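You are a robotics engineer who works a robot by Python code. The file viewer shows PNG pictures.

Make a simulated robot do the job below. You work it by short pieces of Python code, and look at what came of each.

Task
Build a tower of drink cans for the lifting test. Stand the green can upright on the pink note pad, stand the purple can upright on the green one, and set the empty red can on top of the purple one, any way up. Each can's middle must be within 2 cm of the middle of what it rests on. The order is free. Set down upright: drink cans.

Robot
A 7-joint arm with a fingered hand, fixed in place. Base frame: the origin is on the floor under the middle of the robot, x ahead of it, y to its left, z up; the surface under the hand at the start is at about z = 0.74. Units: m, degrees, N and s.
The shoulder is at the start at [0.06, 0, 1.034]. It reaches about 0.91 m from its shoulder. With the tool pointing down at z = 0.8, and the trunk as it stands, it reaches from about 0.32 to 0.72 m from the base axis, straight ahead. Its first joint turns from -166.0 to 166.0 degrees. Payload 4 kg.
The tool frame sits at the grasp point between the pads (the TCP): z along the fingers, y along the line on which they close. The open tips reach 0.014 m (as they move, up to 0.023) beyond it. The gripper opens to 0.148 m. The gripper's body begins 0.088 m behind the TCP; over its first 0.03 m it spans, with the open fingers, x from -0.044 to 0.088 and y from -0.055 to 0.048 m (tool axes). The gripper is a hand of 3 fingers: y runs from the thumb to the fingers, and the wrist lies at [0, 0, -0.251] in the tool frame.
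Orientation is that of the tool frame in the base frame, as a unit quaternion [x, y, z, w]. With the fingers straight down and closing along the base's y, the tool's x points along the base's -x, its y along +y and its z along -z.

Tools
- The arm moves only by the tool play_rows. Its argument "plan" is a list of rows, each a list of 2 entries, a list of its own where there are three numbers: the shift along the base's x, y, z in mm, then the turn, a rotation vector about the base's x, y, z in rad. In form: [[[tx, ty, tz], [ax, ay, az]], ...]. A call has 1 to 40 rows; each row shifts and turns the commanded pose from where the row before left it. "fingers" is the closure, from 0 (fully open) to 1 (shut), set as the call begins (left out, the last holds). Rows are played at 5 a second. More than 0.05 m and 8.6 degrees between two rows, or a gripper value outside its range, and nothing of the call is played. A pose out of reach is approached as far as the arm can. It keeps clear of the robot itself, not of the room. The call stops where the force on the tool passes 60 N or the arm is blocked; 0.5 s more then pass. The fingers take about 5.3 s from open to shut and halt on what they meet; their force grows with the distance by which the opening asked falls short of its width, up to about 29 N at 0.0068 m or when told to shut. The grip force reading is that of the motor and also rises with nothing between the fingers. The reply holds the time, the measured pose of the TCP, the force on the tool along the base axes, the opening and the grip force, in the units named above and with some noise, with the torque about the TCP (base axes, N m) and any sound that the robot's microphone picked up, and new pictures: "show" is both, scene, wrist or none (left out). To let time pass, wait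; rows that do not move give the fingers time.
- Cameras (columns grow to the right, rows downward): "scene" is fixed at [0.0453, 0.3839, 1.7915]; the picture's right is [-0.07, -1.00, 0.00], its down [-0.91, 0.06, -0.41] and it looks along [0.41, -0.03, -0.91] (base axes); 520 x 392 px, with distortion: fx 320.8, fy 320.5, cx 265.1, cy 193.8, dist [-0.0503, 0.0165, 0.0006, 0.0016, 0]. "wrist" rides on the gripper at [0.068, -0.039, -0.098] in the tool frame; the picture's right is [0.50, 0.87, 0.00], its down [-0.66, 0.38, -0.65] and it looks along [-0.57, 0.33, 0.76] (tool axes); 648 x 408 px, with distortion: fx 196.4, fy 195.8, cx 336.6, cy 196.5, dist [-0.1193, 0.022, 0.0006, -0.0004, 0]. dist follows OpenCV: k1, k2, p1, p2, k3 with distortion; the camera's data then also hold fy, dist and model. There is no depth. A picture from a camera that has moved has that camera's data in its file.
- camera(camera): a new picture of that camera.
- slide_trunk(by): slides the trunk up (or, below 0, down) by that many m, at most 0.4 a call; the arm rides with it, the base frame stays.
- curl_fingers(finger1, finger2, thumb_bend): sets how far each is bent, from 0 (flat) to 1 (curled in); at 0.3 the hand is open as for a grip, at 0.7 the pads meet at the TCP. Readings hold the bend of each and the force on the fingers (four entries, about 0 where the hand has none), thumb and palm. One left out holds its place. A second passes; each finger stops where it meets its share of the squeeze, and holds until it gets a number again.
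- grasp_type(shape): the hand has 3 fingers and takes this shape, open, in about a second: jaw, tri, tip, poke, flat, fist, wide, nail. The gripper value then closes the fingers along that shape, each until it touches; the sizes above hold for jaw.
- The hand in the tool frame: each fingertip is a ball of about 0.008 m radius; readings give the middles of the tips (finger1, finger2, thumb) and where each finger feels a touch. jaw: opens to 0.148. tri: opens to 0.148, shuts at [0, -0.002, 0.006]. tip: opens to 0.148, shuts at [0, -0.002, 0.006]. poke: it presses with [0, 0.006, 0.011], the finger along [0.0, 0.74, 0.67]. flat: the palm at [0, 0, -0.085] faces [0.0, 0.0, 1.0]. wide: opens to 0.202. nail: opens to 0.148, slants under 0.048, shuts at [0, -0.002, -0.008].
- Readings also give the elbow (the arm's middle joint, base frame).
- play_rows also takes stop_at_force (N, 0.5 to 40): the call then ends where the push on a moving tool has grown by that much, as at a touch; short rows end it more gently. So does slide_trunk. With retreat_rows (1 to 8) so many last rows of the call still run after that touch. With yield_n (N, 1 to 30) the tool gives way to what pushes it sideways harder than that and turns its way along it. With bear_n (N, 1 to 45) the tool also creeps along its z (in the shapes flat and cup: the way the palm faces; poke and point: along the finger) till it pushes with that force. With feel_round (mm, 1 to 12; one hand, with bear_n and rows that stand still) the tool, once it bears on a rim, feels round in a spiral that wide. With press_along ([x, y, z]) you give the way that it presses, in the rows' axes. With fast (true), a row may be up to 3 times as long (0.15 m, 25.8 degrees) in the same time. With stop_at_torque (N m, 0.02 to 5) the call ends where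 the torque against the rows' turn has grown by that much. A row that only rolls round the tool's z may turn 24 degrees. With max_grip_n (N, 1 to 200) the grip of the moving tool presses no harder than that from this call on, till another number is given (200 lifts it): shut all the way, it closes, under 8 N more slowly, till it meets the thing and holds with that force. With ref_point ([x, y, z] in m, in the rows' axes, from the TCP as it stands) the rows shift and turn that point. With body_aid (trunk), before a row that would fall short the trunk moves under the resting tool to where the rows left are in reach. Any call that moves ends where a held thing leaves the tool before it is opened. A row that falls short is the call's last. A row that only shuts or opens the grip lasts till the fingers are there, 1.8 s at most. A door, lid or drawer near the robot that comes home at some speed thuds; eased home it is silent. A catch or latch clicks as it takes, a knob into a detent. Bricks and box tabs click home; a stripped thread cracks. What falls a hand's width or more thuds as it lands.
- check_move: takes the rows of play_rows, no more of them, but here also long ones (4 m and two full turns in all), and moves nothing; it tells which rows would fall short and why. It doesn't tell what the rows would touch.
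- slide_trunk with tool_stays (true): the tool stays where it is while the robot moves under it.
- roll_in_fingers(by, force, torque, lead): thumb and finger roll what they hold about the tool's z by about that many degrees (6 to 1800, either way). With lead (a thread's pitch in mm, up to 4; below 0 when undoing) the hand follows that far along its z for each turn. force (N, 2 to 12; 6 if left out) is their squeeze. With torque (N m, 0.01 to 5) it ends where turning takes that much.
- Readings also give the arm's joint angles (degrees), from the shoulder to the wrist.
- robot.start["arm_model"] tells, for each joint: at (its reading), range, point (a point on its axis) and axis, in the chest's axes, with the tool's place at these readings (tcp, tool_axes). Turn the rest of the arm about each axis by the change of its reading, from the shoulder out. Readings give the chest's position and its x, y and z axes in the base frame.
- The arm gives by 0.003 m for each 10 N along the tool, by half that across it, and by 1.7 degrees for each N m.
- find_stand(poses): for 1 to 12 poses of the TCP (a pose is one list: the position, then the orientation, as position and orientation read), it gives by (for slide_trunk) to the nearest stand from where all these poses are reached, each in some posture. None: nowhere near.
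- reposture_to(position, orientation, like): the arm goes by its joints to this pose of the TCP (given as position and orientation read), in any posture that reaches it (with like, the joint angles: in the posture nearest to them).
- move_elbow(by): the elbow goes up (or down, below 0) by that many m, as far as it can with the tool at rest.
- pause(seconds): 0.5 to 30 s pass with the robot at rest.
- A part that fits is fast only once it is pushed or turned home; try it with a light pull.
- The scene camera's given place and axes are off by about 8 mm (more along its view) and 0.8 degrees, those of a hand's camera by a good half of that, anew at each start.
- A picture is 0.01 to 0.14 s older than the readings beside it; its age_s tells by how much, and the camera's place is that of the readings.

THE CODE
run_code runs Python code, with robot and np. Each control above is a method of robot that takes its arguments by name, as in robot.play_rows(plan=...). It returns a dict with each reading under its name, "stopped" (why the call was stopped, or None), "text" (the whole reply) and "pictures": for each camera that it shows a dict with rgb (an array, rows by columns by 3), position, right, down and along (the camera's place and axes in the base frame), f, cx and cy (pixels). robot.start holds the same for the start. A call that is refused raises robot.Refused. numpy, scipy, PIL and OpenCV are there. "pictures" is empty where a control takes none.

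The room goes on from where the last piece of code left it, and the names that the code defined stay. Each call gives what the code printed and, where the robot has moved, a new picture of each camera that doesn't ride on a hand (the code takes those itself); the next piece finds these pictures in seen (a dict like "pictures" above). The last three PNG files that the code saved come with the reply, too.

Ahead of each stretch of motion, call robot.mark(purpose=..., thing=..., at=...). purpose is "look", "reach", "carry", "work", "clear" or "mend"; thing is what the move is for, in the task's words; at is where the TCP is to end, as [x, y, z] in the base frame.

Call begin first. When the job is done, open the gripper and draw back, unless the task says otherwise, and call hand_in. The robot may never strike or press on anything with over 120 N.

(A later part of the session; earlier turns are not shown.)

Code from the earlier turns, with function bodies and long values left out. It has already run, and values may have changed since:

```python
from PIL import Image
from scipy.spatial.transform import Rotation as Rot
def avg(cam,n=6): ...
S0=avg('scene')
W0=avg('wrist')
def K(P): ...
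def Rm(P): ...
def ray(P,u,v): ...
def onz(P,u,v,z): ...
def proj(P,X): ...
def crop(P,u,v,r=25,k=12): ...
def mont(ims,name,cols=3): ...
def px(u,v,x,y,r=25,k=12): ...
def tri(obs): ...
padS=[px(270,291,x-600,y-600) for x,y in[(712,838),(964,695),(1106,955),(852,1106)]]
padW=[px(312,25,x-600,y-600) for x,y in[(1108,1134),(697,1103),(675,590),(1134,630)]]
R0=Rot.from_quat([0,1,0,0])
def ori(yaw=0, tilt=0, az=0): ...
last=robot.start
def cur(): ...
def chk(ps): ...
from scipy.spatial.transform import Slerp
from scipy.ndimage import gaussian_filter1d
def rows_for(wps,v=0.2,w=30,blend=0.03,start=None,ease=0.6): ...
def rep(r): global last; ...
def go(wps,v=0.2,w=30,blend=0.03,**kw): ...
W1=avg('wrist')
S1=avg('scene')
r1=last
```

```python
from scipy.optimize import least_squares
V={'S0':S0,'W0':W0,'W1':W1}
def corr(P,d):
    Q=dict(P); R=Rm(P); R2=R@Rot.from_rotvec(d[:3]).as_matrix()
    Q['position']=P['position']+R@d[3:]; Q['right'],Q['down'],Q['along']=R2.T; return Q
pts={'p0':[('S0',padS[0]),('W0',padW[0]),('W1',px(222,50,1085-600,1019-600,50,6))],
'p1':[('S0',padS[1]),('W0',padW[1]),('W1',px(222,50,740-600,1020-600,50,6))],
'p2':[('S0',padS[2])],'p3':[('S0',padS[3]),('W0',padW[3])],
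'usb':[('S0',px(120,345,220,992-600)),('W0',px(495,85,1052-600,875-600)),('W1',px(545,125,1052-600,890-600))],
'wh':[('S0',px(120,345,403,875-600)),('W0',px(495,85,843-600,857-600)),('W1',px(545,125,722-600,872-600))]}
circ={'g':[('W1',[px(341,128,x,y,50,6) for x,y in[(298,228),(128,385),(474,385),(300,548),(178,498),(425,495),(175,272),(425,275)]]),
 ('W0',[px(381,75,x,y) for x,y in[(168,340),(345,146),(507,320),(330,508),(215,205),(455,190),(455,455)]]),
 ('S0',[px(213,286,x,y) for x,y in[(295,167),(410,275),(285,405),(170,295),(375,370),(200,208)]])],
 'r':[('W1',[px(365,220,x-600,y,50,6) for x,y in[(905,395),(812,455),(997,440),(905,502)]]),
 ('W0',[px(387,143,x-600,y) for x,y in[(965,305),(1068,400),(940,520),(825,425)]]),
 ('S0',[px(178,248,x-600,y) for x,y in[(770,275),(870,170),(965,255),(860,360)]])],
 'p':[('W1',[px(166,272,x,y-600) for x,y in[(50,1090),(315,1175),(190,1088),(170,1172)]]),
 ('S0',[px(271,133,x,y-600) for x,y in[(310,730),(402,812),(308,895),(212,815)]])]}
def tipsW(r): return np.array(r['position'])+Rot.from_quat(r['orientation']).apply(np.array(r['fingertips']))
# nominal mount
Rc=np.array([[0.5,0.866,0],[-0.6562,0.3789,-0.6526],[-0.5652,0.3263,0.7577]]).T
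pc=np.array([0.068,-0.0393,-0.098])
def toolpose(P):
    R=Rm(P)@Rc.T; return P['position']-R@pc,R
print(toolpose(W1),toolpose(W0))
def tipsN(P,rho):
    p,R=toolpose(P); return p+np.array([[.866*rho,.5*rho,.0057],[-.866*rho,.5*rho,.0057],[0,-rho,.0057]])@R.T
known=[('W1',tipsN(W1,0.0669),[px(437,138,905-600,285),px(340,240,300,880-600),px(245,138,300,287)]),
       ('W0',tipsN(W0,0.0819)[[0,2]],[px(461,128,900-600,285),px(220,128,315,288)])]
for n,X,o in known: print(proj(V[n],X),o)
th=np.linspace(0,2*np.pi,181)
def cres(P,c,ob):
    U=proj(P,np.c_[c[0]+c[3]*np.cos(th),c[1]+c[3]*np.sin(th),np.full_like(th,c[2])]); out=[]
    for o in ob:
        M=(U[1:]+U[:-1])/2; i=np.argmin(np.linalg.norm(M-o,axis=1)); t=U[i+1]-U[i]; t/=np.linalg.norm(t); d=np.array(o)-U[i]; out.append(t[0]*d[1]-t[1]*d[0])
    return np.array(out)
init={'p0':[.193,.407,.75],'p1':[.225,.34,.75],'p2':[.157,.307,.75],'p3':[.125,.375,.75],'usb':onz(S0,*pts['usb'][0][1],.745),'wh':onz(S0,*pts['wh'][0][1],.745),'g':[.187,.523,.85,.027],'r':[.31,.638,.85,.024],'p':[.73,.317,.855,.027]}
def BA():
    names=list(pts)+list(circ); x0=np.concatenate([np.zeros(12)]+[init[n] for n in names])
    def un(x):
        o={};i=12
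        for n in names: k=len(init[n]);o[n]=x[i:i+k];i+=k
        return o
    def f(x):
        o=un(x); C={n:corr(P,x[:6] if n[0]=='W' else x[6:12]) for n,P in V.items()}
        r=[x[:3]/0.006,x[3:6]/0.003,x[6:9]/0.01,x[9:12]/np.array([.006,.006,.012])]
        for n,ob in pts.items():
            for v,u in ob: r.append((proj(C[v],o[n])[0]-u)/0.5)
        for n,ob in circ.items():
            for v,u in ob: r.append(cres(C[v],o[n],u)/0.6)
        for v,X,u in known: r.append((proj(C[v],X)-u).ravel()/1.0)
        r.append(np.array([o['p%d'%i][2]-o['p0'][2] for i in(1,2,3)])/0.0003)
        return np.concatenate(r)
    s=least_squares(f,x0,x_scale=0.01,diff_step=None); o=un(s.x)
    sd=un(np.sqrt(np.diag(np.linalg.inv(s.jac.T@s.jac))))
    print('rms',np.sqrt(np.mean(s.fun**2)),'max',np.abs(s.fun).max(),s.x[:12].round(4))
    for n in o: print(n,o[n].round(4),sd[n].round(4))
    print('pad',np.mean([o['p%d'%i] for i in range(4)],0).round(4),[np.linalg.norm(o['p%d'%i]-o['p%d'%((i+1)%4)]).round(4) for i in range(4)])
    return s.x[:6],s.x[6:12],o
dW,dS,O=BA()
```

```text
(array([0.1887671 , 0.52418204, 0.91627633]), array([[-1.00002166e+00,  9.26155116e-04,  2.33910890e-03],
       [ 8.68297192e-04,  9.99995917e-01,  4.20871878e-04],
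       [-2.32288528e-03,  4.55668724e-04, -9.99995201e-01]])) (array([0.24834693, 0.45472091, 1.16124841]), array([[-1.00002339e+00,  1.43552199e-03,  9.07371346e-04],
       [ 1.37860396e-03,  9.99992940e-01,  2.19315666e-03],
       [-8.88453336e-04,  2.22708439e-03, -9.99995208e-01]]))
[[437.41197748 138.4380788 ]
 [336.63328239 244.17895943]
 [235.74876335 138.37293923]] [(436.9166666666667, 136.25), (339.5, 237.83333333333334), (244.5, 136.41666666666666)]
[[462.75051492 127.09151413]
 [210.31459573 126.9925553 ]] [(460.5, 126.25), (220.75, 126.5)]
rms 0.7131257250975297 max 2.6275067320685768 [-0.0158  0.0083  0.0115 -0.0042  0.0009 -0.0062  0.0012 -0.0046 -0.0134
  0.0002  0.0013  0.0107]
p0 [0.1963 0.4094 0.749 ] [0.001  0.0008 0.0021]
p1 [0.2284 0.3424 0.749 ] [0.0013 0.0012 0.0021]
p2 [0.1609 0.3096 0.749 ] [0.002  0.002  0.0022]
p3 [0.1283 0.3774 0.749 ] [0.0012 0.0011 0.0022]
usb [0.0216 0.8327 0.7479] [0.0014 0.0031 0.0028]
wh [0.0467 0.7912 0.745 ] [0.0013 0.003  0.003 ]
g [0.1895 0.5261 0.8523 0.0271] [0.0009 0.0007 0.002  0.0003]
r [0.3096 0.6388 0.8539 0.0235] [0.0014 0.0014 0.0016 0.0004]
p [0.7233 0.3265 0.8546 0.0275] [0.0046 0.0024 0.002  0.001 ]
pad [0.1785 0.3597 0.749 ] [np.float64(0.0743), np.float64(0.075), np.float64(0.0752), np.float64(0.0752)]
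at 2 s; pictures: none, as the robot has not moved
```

```python
def sync(n=6):
    global last
    rs=[robot.camera(camera='wrist') for _ in range(n)]
    if 'position' in rs[0]:
        last=dict(rs[-1]); last['position']=np.mean([r['position'] for r in rs],0); last['orientation']=Rot.from_quat([r['orientation'] for r in rs]).mean().as_quat()
        last['fingertips']=np.mean([r['fingertips'] for r in rs],0)
        print('sync',last['position'].round(4),last['orientation'].round(4),'F',np.mean([r['wrist_force'] for r in rs],0).round(2),'T',np.mean([r['torque'] for r in rs],0).round(3))
    else: print(rs[0].keys(),rs[0]['text'])
sync()
go([([0.1893,0.5258,0.823],R0)],v=0.12,fingers=0.38)
W2=avg('wrist'); sync()
Image.fromarray(W2['rgb']).resize((1296,816),Image.LANCZOS).save('w.png')
```

```text
dict_keys(['stopped', 'text', 'taken', 'pictures']) taken
t: 4.3
position: [0.1896, 0.5266, 0.823]
orientation: [0.0, 1.0, 0.0, -0.001]
wrist_force: [0.0, 0.1, 0.3]
torque: [0.02, 0.02, -0.01]
opening: 0.0912
grasp_force: 0.1
shape: jaw
bend: [0.45, 0.45, 0.45]
finger forces: [0.0, 0.1, 0.0, 0.0, 0.0, 0.1]
fingertips: [[0.0462, 0.0269, 0.0067], [-0.0468, 0.0257, 0.005], [-0.0003, -0.0538, 0.0061]]
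joint angles: [-70.5, 45.5, 8.7, 82.8, -7.8, 52.2, -8.5]
elbow: [0.1423, 0.2514, 1.2445]
joints allow a turn about the tool's z of: [210.0, -190.0]
trunk travel left (down, up): [-0.469, 0.121]
chest position: [0.0, 0.0007, 1.0336]
chest axes: [[1.0, 0.0, 0.0], [0.0, 1.0, -0.0002], [0.0, 0.0002, 1.0]]
dict_keys(['stopped', 'text', 'taken', 'pictures']) taken
at 4 s; pictures: scene, w.png
```

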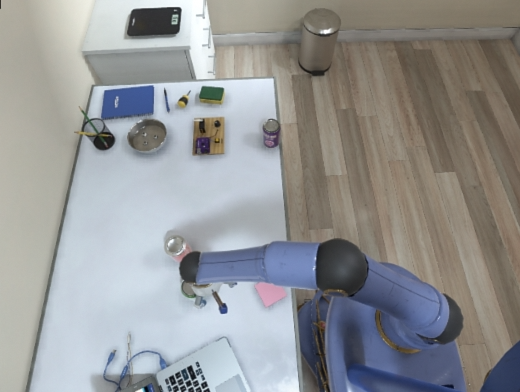

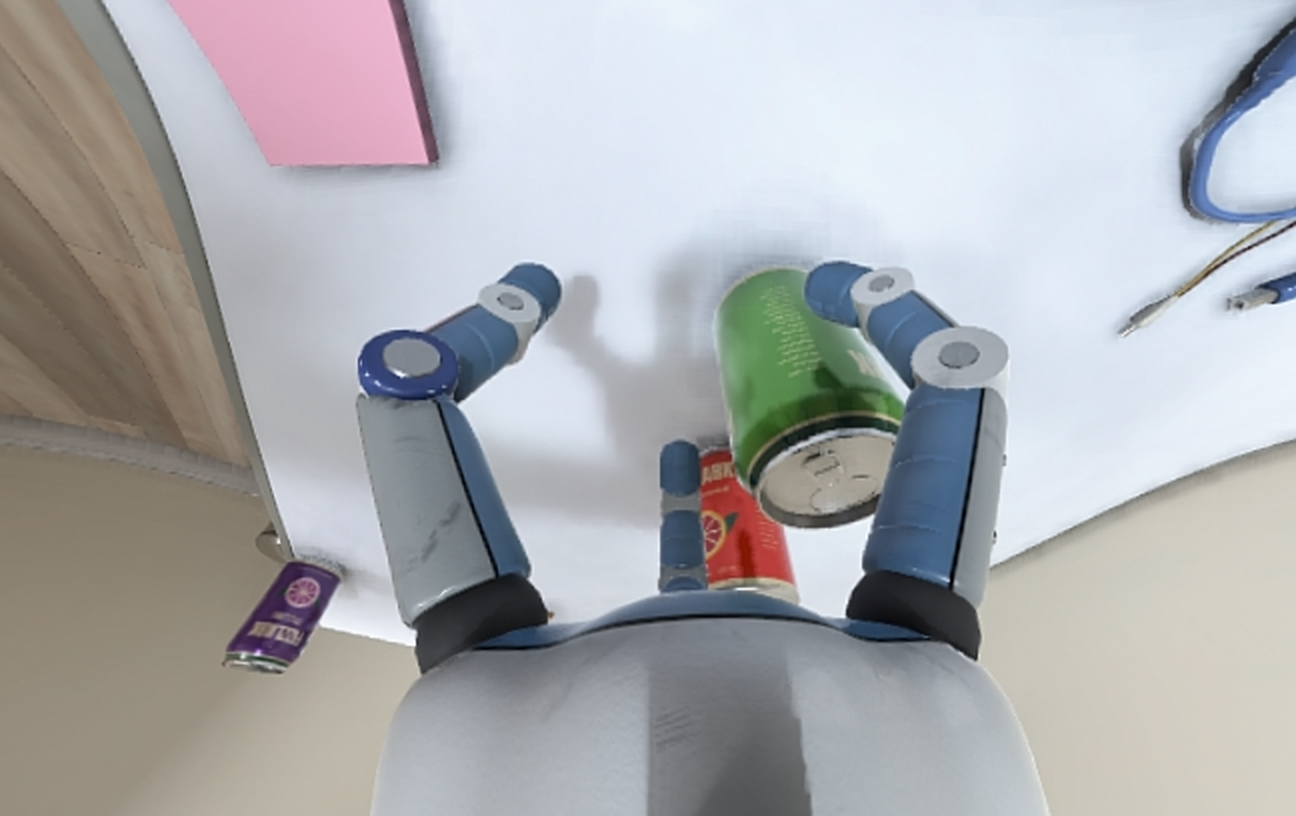

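```python
W2b=avg('wrist'); S2=avg('scene')
print(np.abs(W2b['rgb'].astype(int)-W2['rgb']).mean())
print(np.round([r[0] for r in rows_for([([0.1893,0.5258,0.823],R0)],v=0.12,start=(np.array(r1['position']),Rot.from_quat(r1['orientation'])))],1))
crop(W2b,405,200,80,7).save('w.png')
mont([crop(S0,205,275,50,7),crop(S2,205,275,50,7)],'s.png',2)
```

```text
3.401428729928185
[[  0.1   0.1  -3.8]
 [  0.3   0.4 -11.3]
 [  0.5   0.6 -18.9]
 [  0.6   0.7 -22.7]
 [  0.5   0.6 -18.9]
 [  0.3   0.4 -11.3]
 [  0.1   0.1  -3.8]]
at 4 s; pictures: w.png, s.png
```

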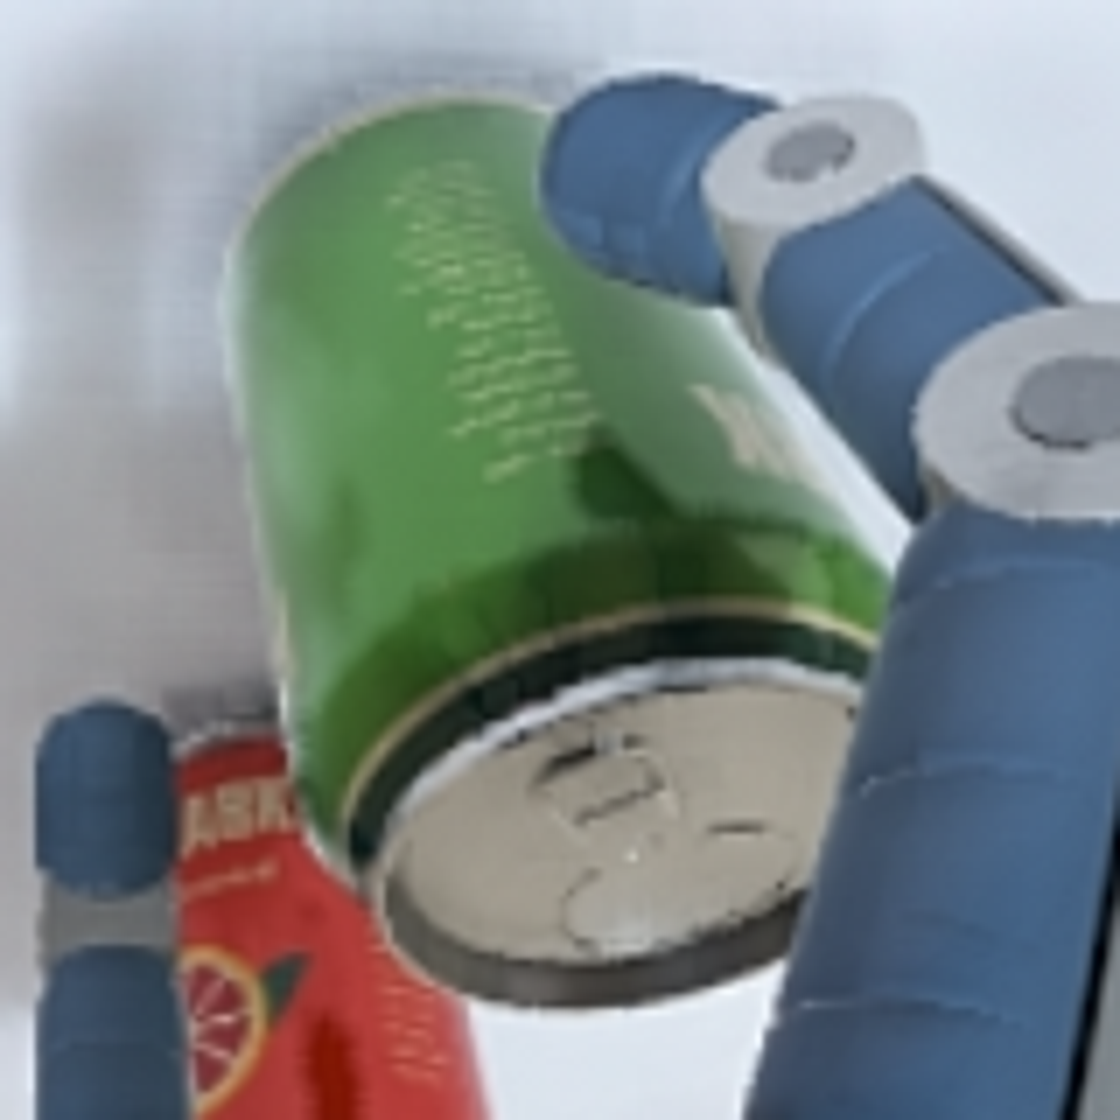

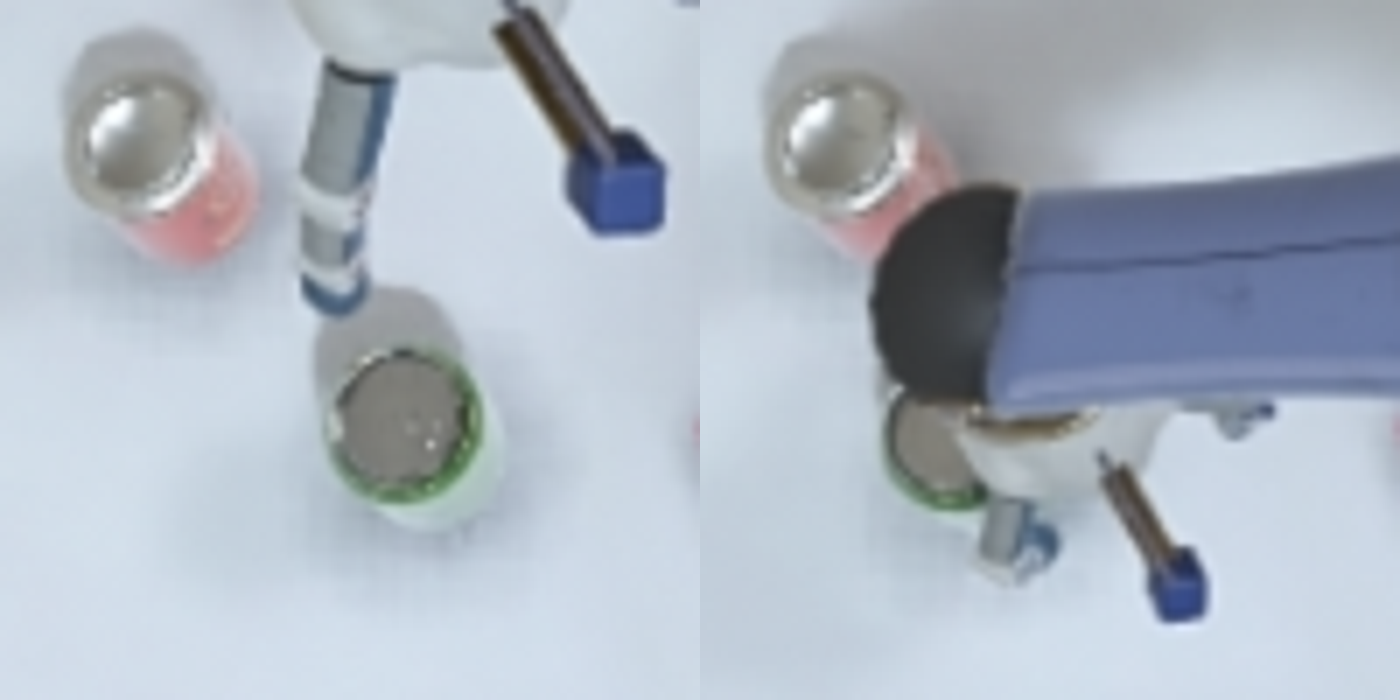

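```python
V['W2']=W2b; V['S2']=S2
circ['g2']=[('W2',[px(405,200,x,y,80,7) for x,y in[(720,657),(600,675),(480,735),(395,820),(372,885),(420,965),(560,1008),(700,995),(770,968),(850,675)]]),
 ('S2',[px(205,275,x-700,y,50,7) for x,y in[(886,435),(905,475),(945,492)]])]
init['g2']=[.19,.58,.853,.027]
pts['p0'].append(('W2',(429/2-.5,164/2-.5))); pts['p1'].append(('W2',(269/2-.5,165/2-.5)))
dW,dS,O=BA()
from PIL import ImageDraw
def overlay(P,u,v,r,k,cans):
    im=crop(P,u,v,r,k); d=ImageDraw.Draw(im)
    for top,ax,prof in cans:
        ax=np.array(ax,float); ax/=np.linalg.norm(ax); a=np.cross(ax,[1,0,0]);a/=np.linalg.norm(a);b=np.cross(ax,a)
        for h,rad in prof:
            U=proj(P,np.array(top)-ax*h+rad*(np.outer(np.cos(th[::3]),a)+np.outer(np.sin(th[::3]),b)))
            for x,y in (U+0.5-[u-r,v-r])*k: d.ellipse([x-1.5,y-1.5,x+1.5,y+1.5],fill=(255,0,255))
    return im
UP=[(0,.027),(.013,.033),(.107,.033),(.115,.024)]
DN=[(0,.024),(.008,.033),(.102,.033),(.115,.027)]
overlay(corr(W2b,dW),405,200,80,7,[(O['g2'][:3],[0,0,1],UP)]).save('w.png')
```

```text
rms 0.8753246218723377 max 2.231490128223868 [-0.0104  0.007   0.0133 -0.0041  0.0015 -0.0061  0.0018 -0.0018 -0.0114
 -0.0009  0.0032  0.0074]
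p0 [0.1949 0.4082 0.7463] [0.0008 0.0007 0.0013]
p1 [0.227  0.3406 0.7463] [0.001  0.001  0.0013]
p2 [0.1588 0.3083 0.7463] [0.0019 0.002  0.0013]
p3 [0.1259 0.3765 0.7463] [0.0011 0.0011 0.0013]
usb [0.0209 0.8333 0.7471] [0.0014 0.003  0.0027]
wh [0.046  0.7916 0.7442] [0.0013 0.0029 0.003 ]
g [0.1881 0.5251 0.8549 0.0266] [0.0008 0.0007 0.0019 0.0003]
r [0.3086 0.6377 0.8537 0.0234] [0.0014 0.0013 0.0016 0.0004]
p [0.7248 0.324  0.8517 0.0275] [0.0048 0.0025 0.002  0.001 ]
g2 [0.1866 0.585  0.8513 0.0278] [0.0012 0.0017 0.0014 0.0005]
pad [0.1766 0.3584 0.7463] [np.float64(0.0748), np.float64(0.0754), np.float64(0.0756), np.float64(0.0759)]
at 4 s; pictures: w.png
```

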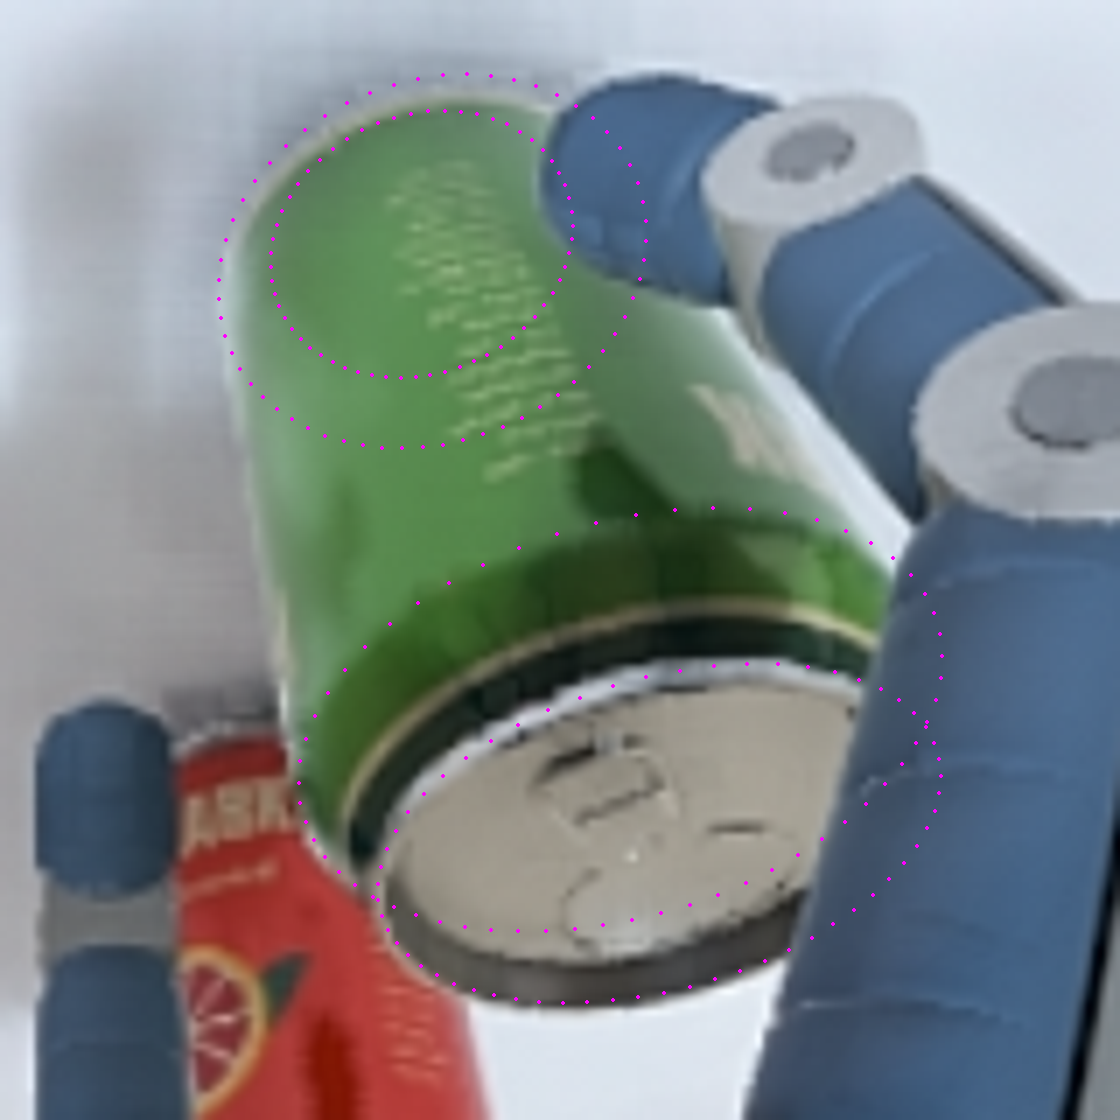

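```python
robot.mark(purpose='reach',thing='green can',at=[0.187,0.585,0.823])
go([([0.187,0.5845,0.823],R0)],v=0.06,fingers=0.27)
W3=avg('wrist')
overlay(corr(W3,dW),341,204,110,5,[(O['g2'][:3],[0,0,1],UP)]).save('w.png')
```

```text
t: 6.2
position: [0.188, 0.5843, 0.8238]
orientation: [0.0, 1.0, -0.001, -0.001]
wrist_force: [-0.4, 0.1, 0.0]
torque: [0.0, -0.04, 0.01]
opening: 0.1039
grasp_force: 0.0
shape: jaw
bend: [0.41, 0.41, 0.42]
finger forces: [0.0, 0.0, 0.1, 0.1, 0.0, 0.0]
fingertips: [[0.0532, 0.031, 0.0055], [-0.0533, 0.031, 0.0056], [0.0003, -0.0619, 0.0062]]
joint angles: [-73.1, 55.3, 8.8, 63.4, -8.2, 61.9, -8.0]
elbow: [0.1387, 0.2879, 1.1961]
joints allow a turn about the tool's z of: [210.0, -180.0]
trunk travel left (down, up): [-0.469, 0.121]
chest position: [0.0, 0.0008, 1.0336]
chest axes: [[1.0, 0.0, 0.0], [0.0, 1.0, -0.0003], [0.0, 0.0003, 1.0]]
at 6 s; pictures: scene, w.png
```

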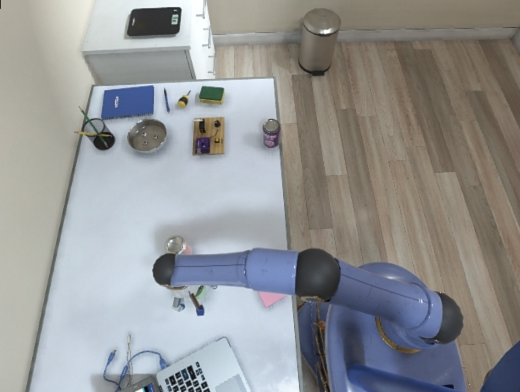

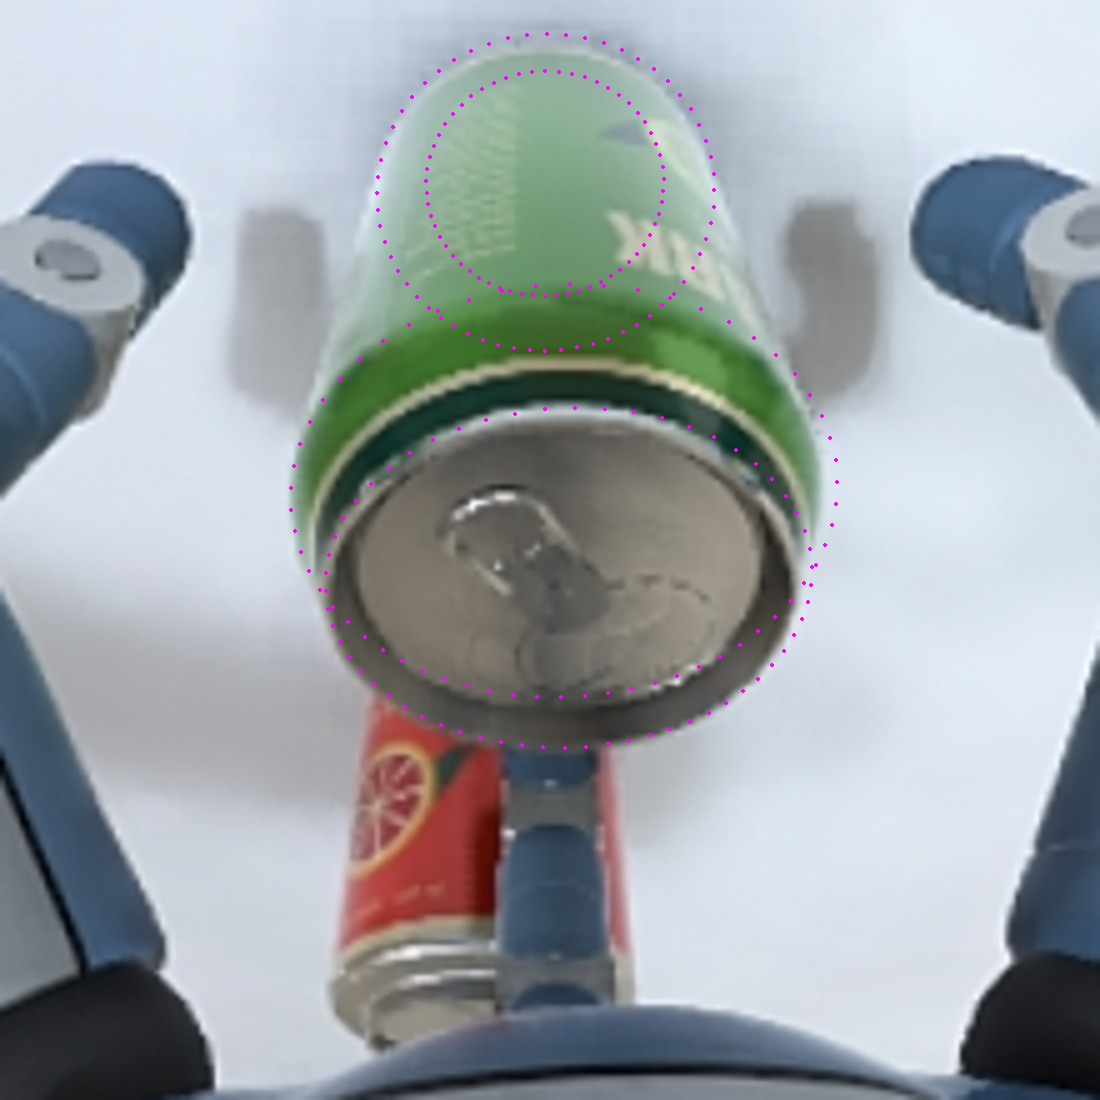

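```python
Z=[[0,0,0],[0,0,0]]
rep(robot.play_rows(plan=[Z],fingers=1,max_grip_n=18))
W4=avg('wrist')
overlay(corr(W4,dW),341,204,110,5,[(O['g2'][:3],[0,0,1],UP)]).save('w.png')
```

```text
t: 9.3
position: [0.188, 0.5847, 0.8239]
orientation: [0.0, 1.0, 0.0, -0.001]
wrist_force: [-0.1, -0.8, -1.4]
mean force: [-0.1, 0.07, 0.09]
torque: [-0.01, 0.01, -0.01]
opening: 0.0607
grasp_force: 17.5
shape: jaw
bend: [0.54, 0.55, 0.53]
finger forces: [15.6, 15.0, 0.1, 0.0, 15.1, 0.0]
fingertips: [[0.0322, 0.0192, 0.0063], [-0.0322, 0.0178, 0.0049], [0.0003, -0.0369, 0.0062]]
touch: [[0.0286, 0.0173, 0.0063], [-0.0269, 0.0161, 0.0049], [0.0005, -0.033, 0.0058]]
joint angles: [-73.1, 55.3, 8.8, 63.4, -8.2, 61.9, -8.0]
elbow: [0.1387, 0.2879, 1.1961]
joints allow a turn about the tool's z of: [210.0, -180.0]
trunk travel left (down, up): [-0.469, 0.121]
chest position: [0.0001, 0.001, 1.0336]
chest axes: [[1.0, 0.0, -0.0001], [0.0, 1.0, -0.0005], [0.0001, 0.0005, 1.0]]
at 9 s; pictures: scene, w.png
```

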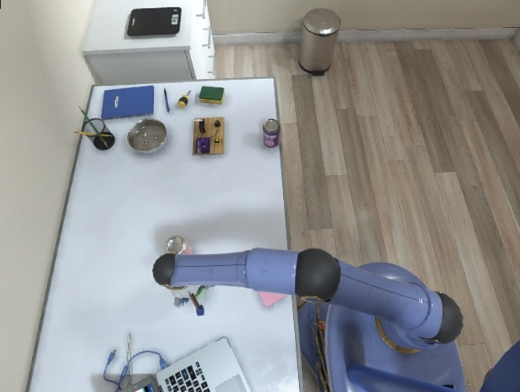

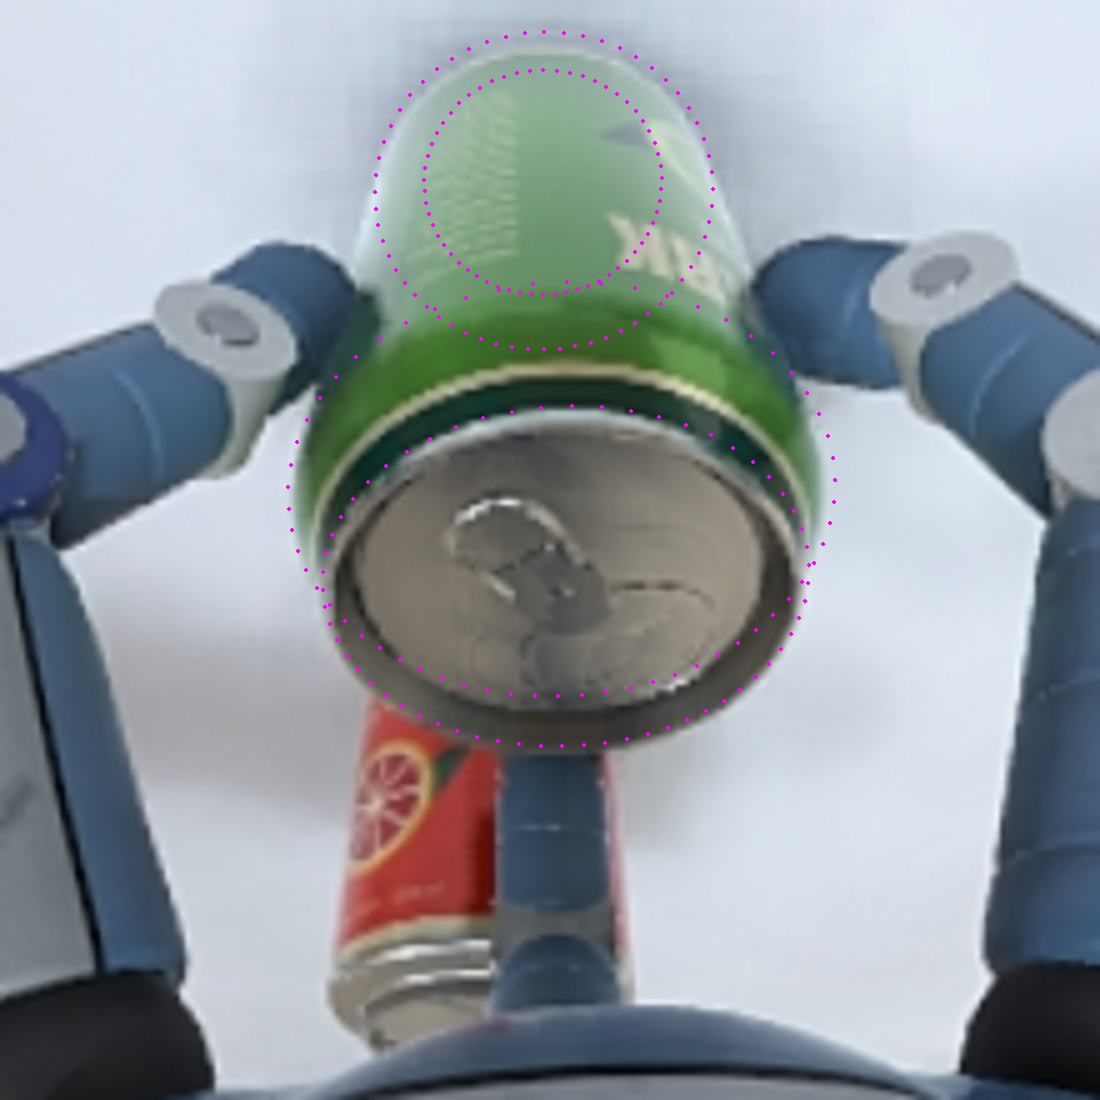

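```python
PAD=np.array([0.177,0.3585])
robot.mark(purpose='carry',thing='green can',at=[*PAD,0.833])
go([([0.188,0.580,0.875],R0),([PAD[0],PAD[1]+0.004,0.88],R0),([*PAD,0.846],R0)],v=0.16,blend=0.035)
W5=avg('wrist'); S5=avg('scene')
def marks(im,P,u,v,r,k,X):
    d=ImageDraw.Draw(im)
    for x,y in (proj(P,np.array(X))+0.5-[u-r,v-r])*k: d.ellipse([x-4,y-4,x+4,y+4],outline=(0,0,255),width=2)
    return im
PC=[O['p%d'%i] for i in range(4)]
top=np.array(last['position'])+[0,0,0.028]
marks(overlay(corr(W5,dW),341,180,110,5,[(top,[0,0,1],UP)]),corr(W5,dW),341,180,110,5,PC).save('w.png')
```

```text
t: 12.2
position: [0.1758, 0.3581, 0.8478]
orientation: [0.001, 1.0, -0.001, 0.004]
wrist_force: [0.1, 1.1, -3.7]
torque: [-0.01, 0.01, 0.0]
opening: 0.0606
grasp_force: 17.8
shape: jaw
bend: [0.54, 0.55, 0.53]
finger forces: [16.3, 15.2, 0.1, 0.0, 14.8, 0.0]
fingertips: [[0.0322, 0.0192, 0.0063], [-0.0317, 0.0181, 0.0052], [0.0003, -0.0369, 0.0062]]
touch: [[0.029, 0.0172, 0.0064], [-0.0266, 0.0158, 0.0046], [0.0003, -0.0333, 0.0058]]
joint angles: [-64.8, 20.8, 8.5, 122.6, -5.9, 36.9, -12.4]
elbow: [0.1201, 0.1436, 1.3367]
joints allow a turn about the tool's z of: [210.0, -210.0]
trunk travel left (down, up): [-0.469, 0.121]
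chest position: [0.0001, 0.0009, 1.0336]
chest axes: [[1.0, 0.0, -0.0001], [0.0, 1.0, -0.0004], [0.0001, 0.0004, 1.0]]
at 12 s; pictures: scene, w.png
```

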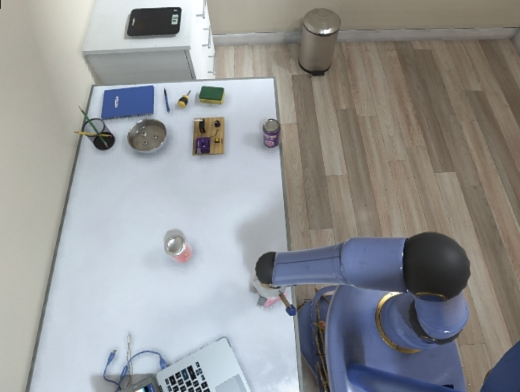

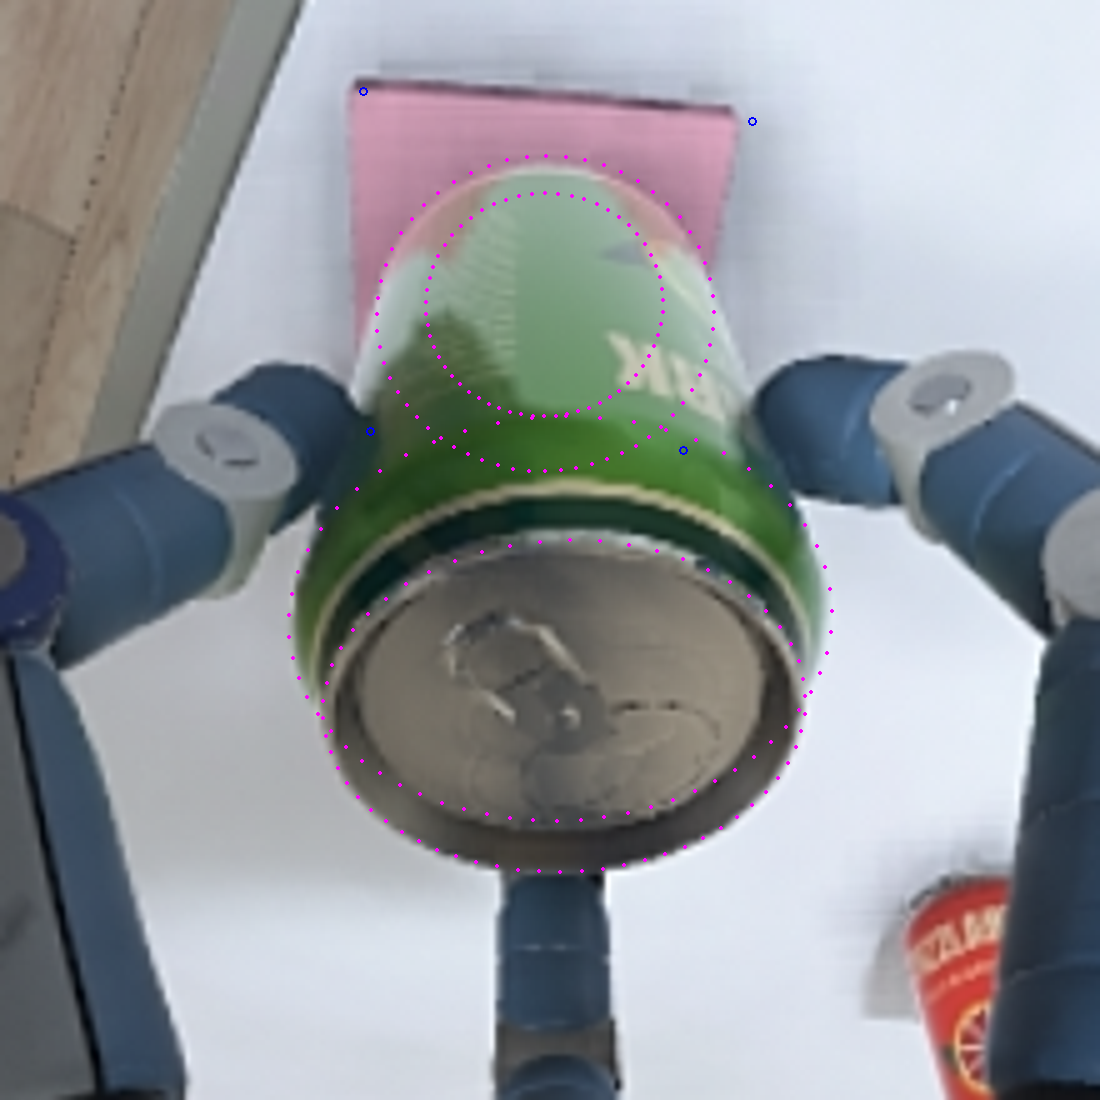

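```python
print(toolpose(W5))
rep(robot.play_rows(plan=[[[0,-1,-4],[0,0.003,0]],[[0,-1,-4],[0,0.003,0]],[[0,0,-3],[0,0,0]]]+[[[0,0,-1.5],[0,0,0]]]*10,stop_at_force=3))
W6=avg('wrist')
top=np.array(last['position'])+[0,0,0.028]
marks(overlay(corr(W6,dW),341,180,110,5,[(top,[0,0,1],UP)]),corr(W6,dW),341,180,110,5,PC).save('w.png')
```

```text
(array([0.17622263, 0.35781849, 0.84772267]), array([[-9.99966341e-01, -8.19949466e-04,  1.07871609e-02],
       [-8.83160246e-04,  9.99996034e-01, -4.22501492e-04],
       [-1.07711536e-02, -3.98738767e-04, -9.99939753e-01]]))
t: 14.2
position: [0.1777, 0.3562, 0.8341]
orientation: [0.0, 1.0, 0.001, 0.0]
wrist_force: [-0.7, 0.0, -3.5]
torque: [0.04, 0.01, -0.02]
opening: 0.0602
grasp_force: 18.4
shape: jaw
bend: [0.54, 0.55, 0.54]
finger forces: [17.2, 16.1, 0.0, 0.1, 14.7, 0.0]
fingertips: [[0.0335, 0.0203, 0.006], [-0.0307, 0.0194, 0.006], [0.0003, -0.0369, 0.0062]]
touch: [[0.0294, 0.0172, 0.0061], [-0.0265, 0.0168, 0.0056], [0.0002, -0.0334, 0.006]]
joint angles: [-64.3, 22.6, 8.6, 123.2, -5.9, 34.5, -12.9]
elbow: [0.1261, 0.1488, 1.3307]
joints allow a turn about the tool's z of: [200.0, -210.0]
trunk travel left (down, up): [-0.469, 0.121]
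chest position: [0.0, 0.0008, 1.0336]
chest axes: [[1.0, 0.0, 0.0], [0.0, 1.0, -0.0003], [0.0, 0.0003, 1.0]]
stopped in row 7: the force on the tool changed by as much as was asked; the commanded pose now lies on the row's line, as far along as the tool got
at 14 s; pictures: scene, w.png
```

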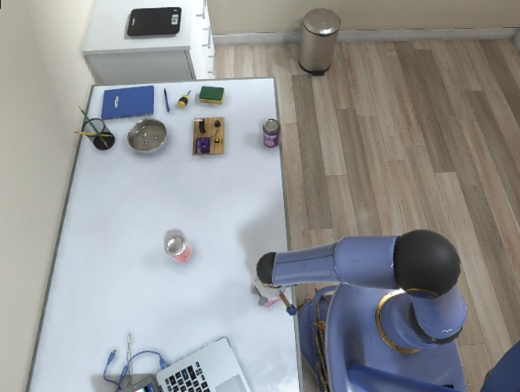

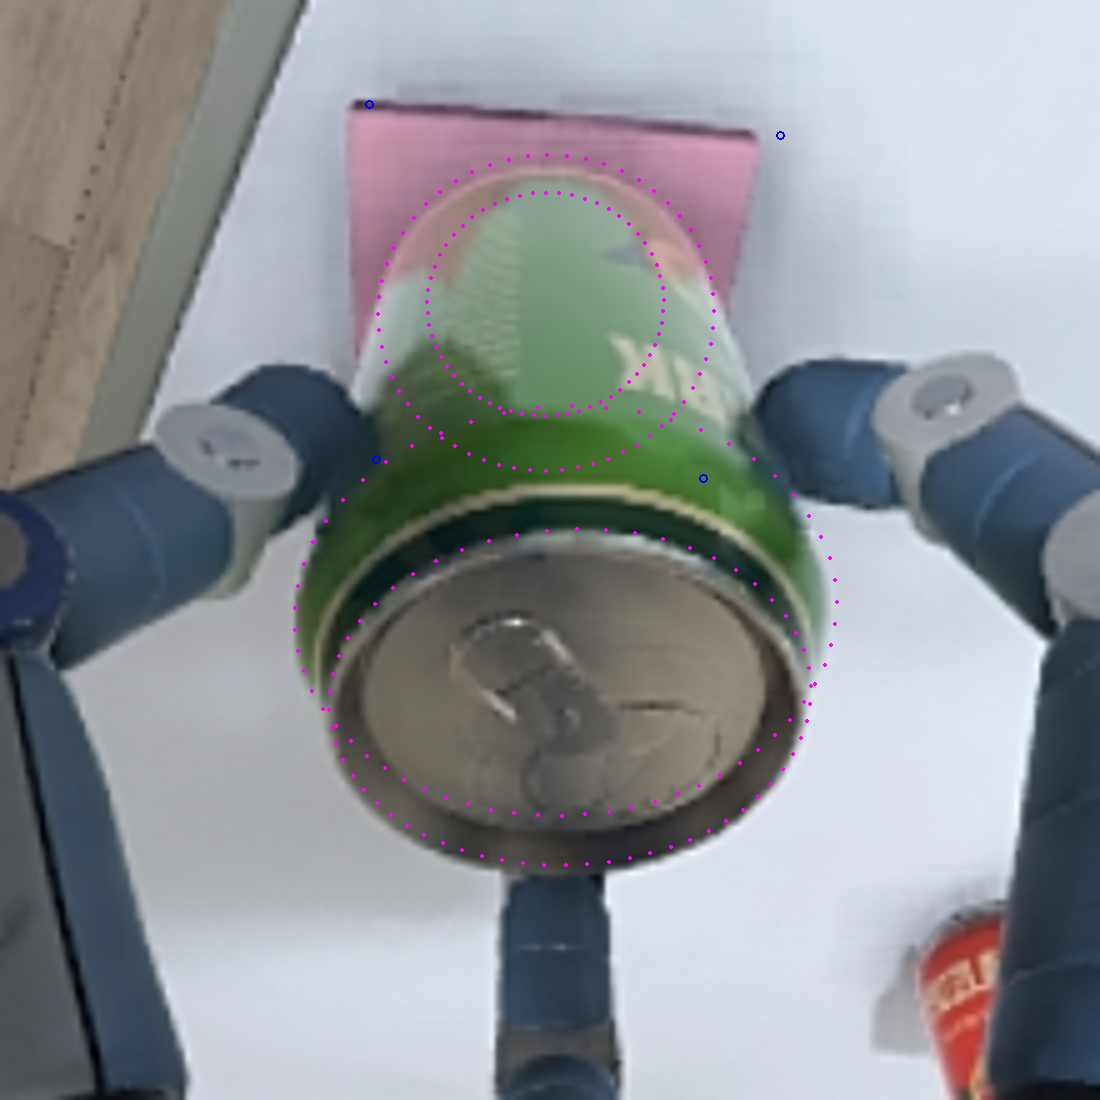

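```python
Rp=ori(-4,20,26)
p=np.array(last['position'])
print(chk([([p[0],p[1],0.92],R0),([0.712,0.317,0.91],Rp),([0.725,0.323,0.82],Rp)]))
robot.mark(purpose='clear',thing='green can',at=[p[0],p[1],0.92])
rep(robot.play_rows(plan=[[[0,0,-1],[0,0,0]],Z,Z,Z,Z],fingers=0.2))
W7=avg('wrist'); r7=last
overlay(corr(W7,dW),341,180,110,5,[([0.177,0.356,0.862],[0,0,1],UP)]).save('w0.png')
if last['opening']>0.085:
    robot.mark(purpose='reach',thing='purple can',at=[0.725,0.323,0.82])
    go([([p[0],p[1],0.93],R0),([0.70,0.317,0.935],Rp),([0.712,0.317,0.91],Rp)],v=0.22,blend=0.04)
    W8=avg('wrist'); S8=avg('scene')
    Image.fromarray(W8['rgb']).resize((1296,816),Image.LANCZOS).save('w.png')
    mont([overlay(corr(S8,dS),270,288,25,12,[([0.177,0.356,0.862],[0,0,1],UP[:1])]),overlay(corr(W8,dW),341,128,50,6,[(O['p'][:3],[0,0,1],UP)])],'s.png',2)
```

```text
every row is in reach
fingertips at the last pose, as now bent (base frame): [[0.696, 0.346, 0.807], [0.756, 0.339, 0.826], [0.724, 0.286, 0.806]]
t: 15.7
position: [0.1767, 0.3564, 0.832]
orientation: [0.0, 1.0, 0.001, 0.0]
wrist_force: [0.3, -0.8, 0.4]
mean force: [0.21, 0.06, 0.52]
torque: [-0.01, -0.01, -0.02]
opening: 0.1111
grasp_force: 0.1
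shape: jaw
bend: [0.38, 0.38, 0.4]
finger forces: [0.1, 0.0, 0.0, 0.0, 0.0, 0.1]
fingertips: [[0.0585, 0.0329, 0.0058], [-0.0586, 0.0324, 0.0063], [0.0001, -0.0669, 0.005]]
joint angles: [-64.3, 22.7, 8.6, 123.3, -5.9, 34.3, -12.9]
elbow: [0.1261, 0.1488, 1.3307]
joints allow a turn about the tool's z of: [200.0, -210.0]
trunk travel left (down, up): [-0.469, 0.121]
chest position: [0.0, 0.0007, 1.0336]
chest axes: [[1.0, 0.0, 0.0], [0.0, 1.0, -0.0002], [0.0, 0.0002, 1.0]]
t: 19.7
position: [0.7131, 0.3135, 0.9107]
orientation: [0.034, 0.984, 0.082, 0.153]
wrist_force: [-0.6, 0.0, -0.4]
torque: [0.01, 0.02, 0.01]
opening: 0.1156
grasp_force: 0.0
shape: jaw
bend: [0.38, 0.38, 0.39]
finger forces: [0.0, 0.0, 0.0, 0.1, 0.0, 0.0]
fingertips: [[0.0581, 0.0339, 0.0063], [-0.0586, 0.0324, 0.0063], [0.0001, -0.0669, 0.005]]
joint angles: [-25.1, 61.8, 2.0, 37.1, -1.9, 61.2, -59.6]
elbow: [0.3455, 0.1338, 1.157]
joints allow a turn about the tool's z of: [240.0, -120.0]
trunk travel left (down, up): [-0.469, 0.121]
chest position: [-0.0003, 0.0008, 1.0327]
chest axes: [[1.0, 0.0, -0.0002], [0.0, 1.0, -0.0002], [0.0002, 0.0002, 1.0]]
at 20 s; pictures: scene, w0.png, w.png, s.png
```

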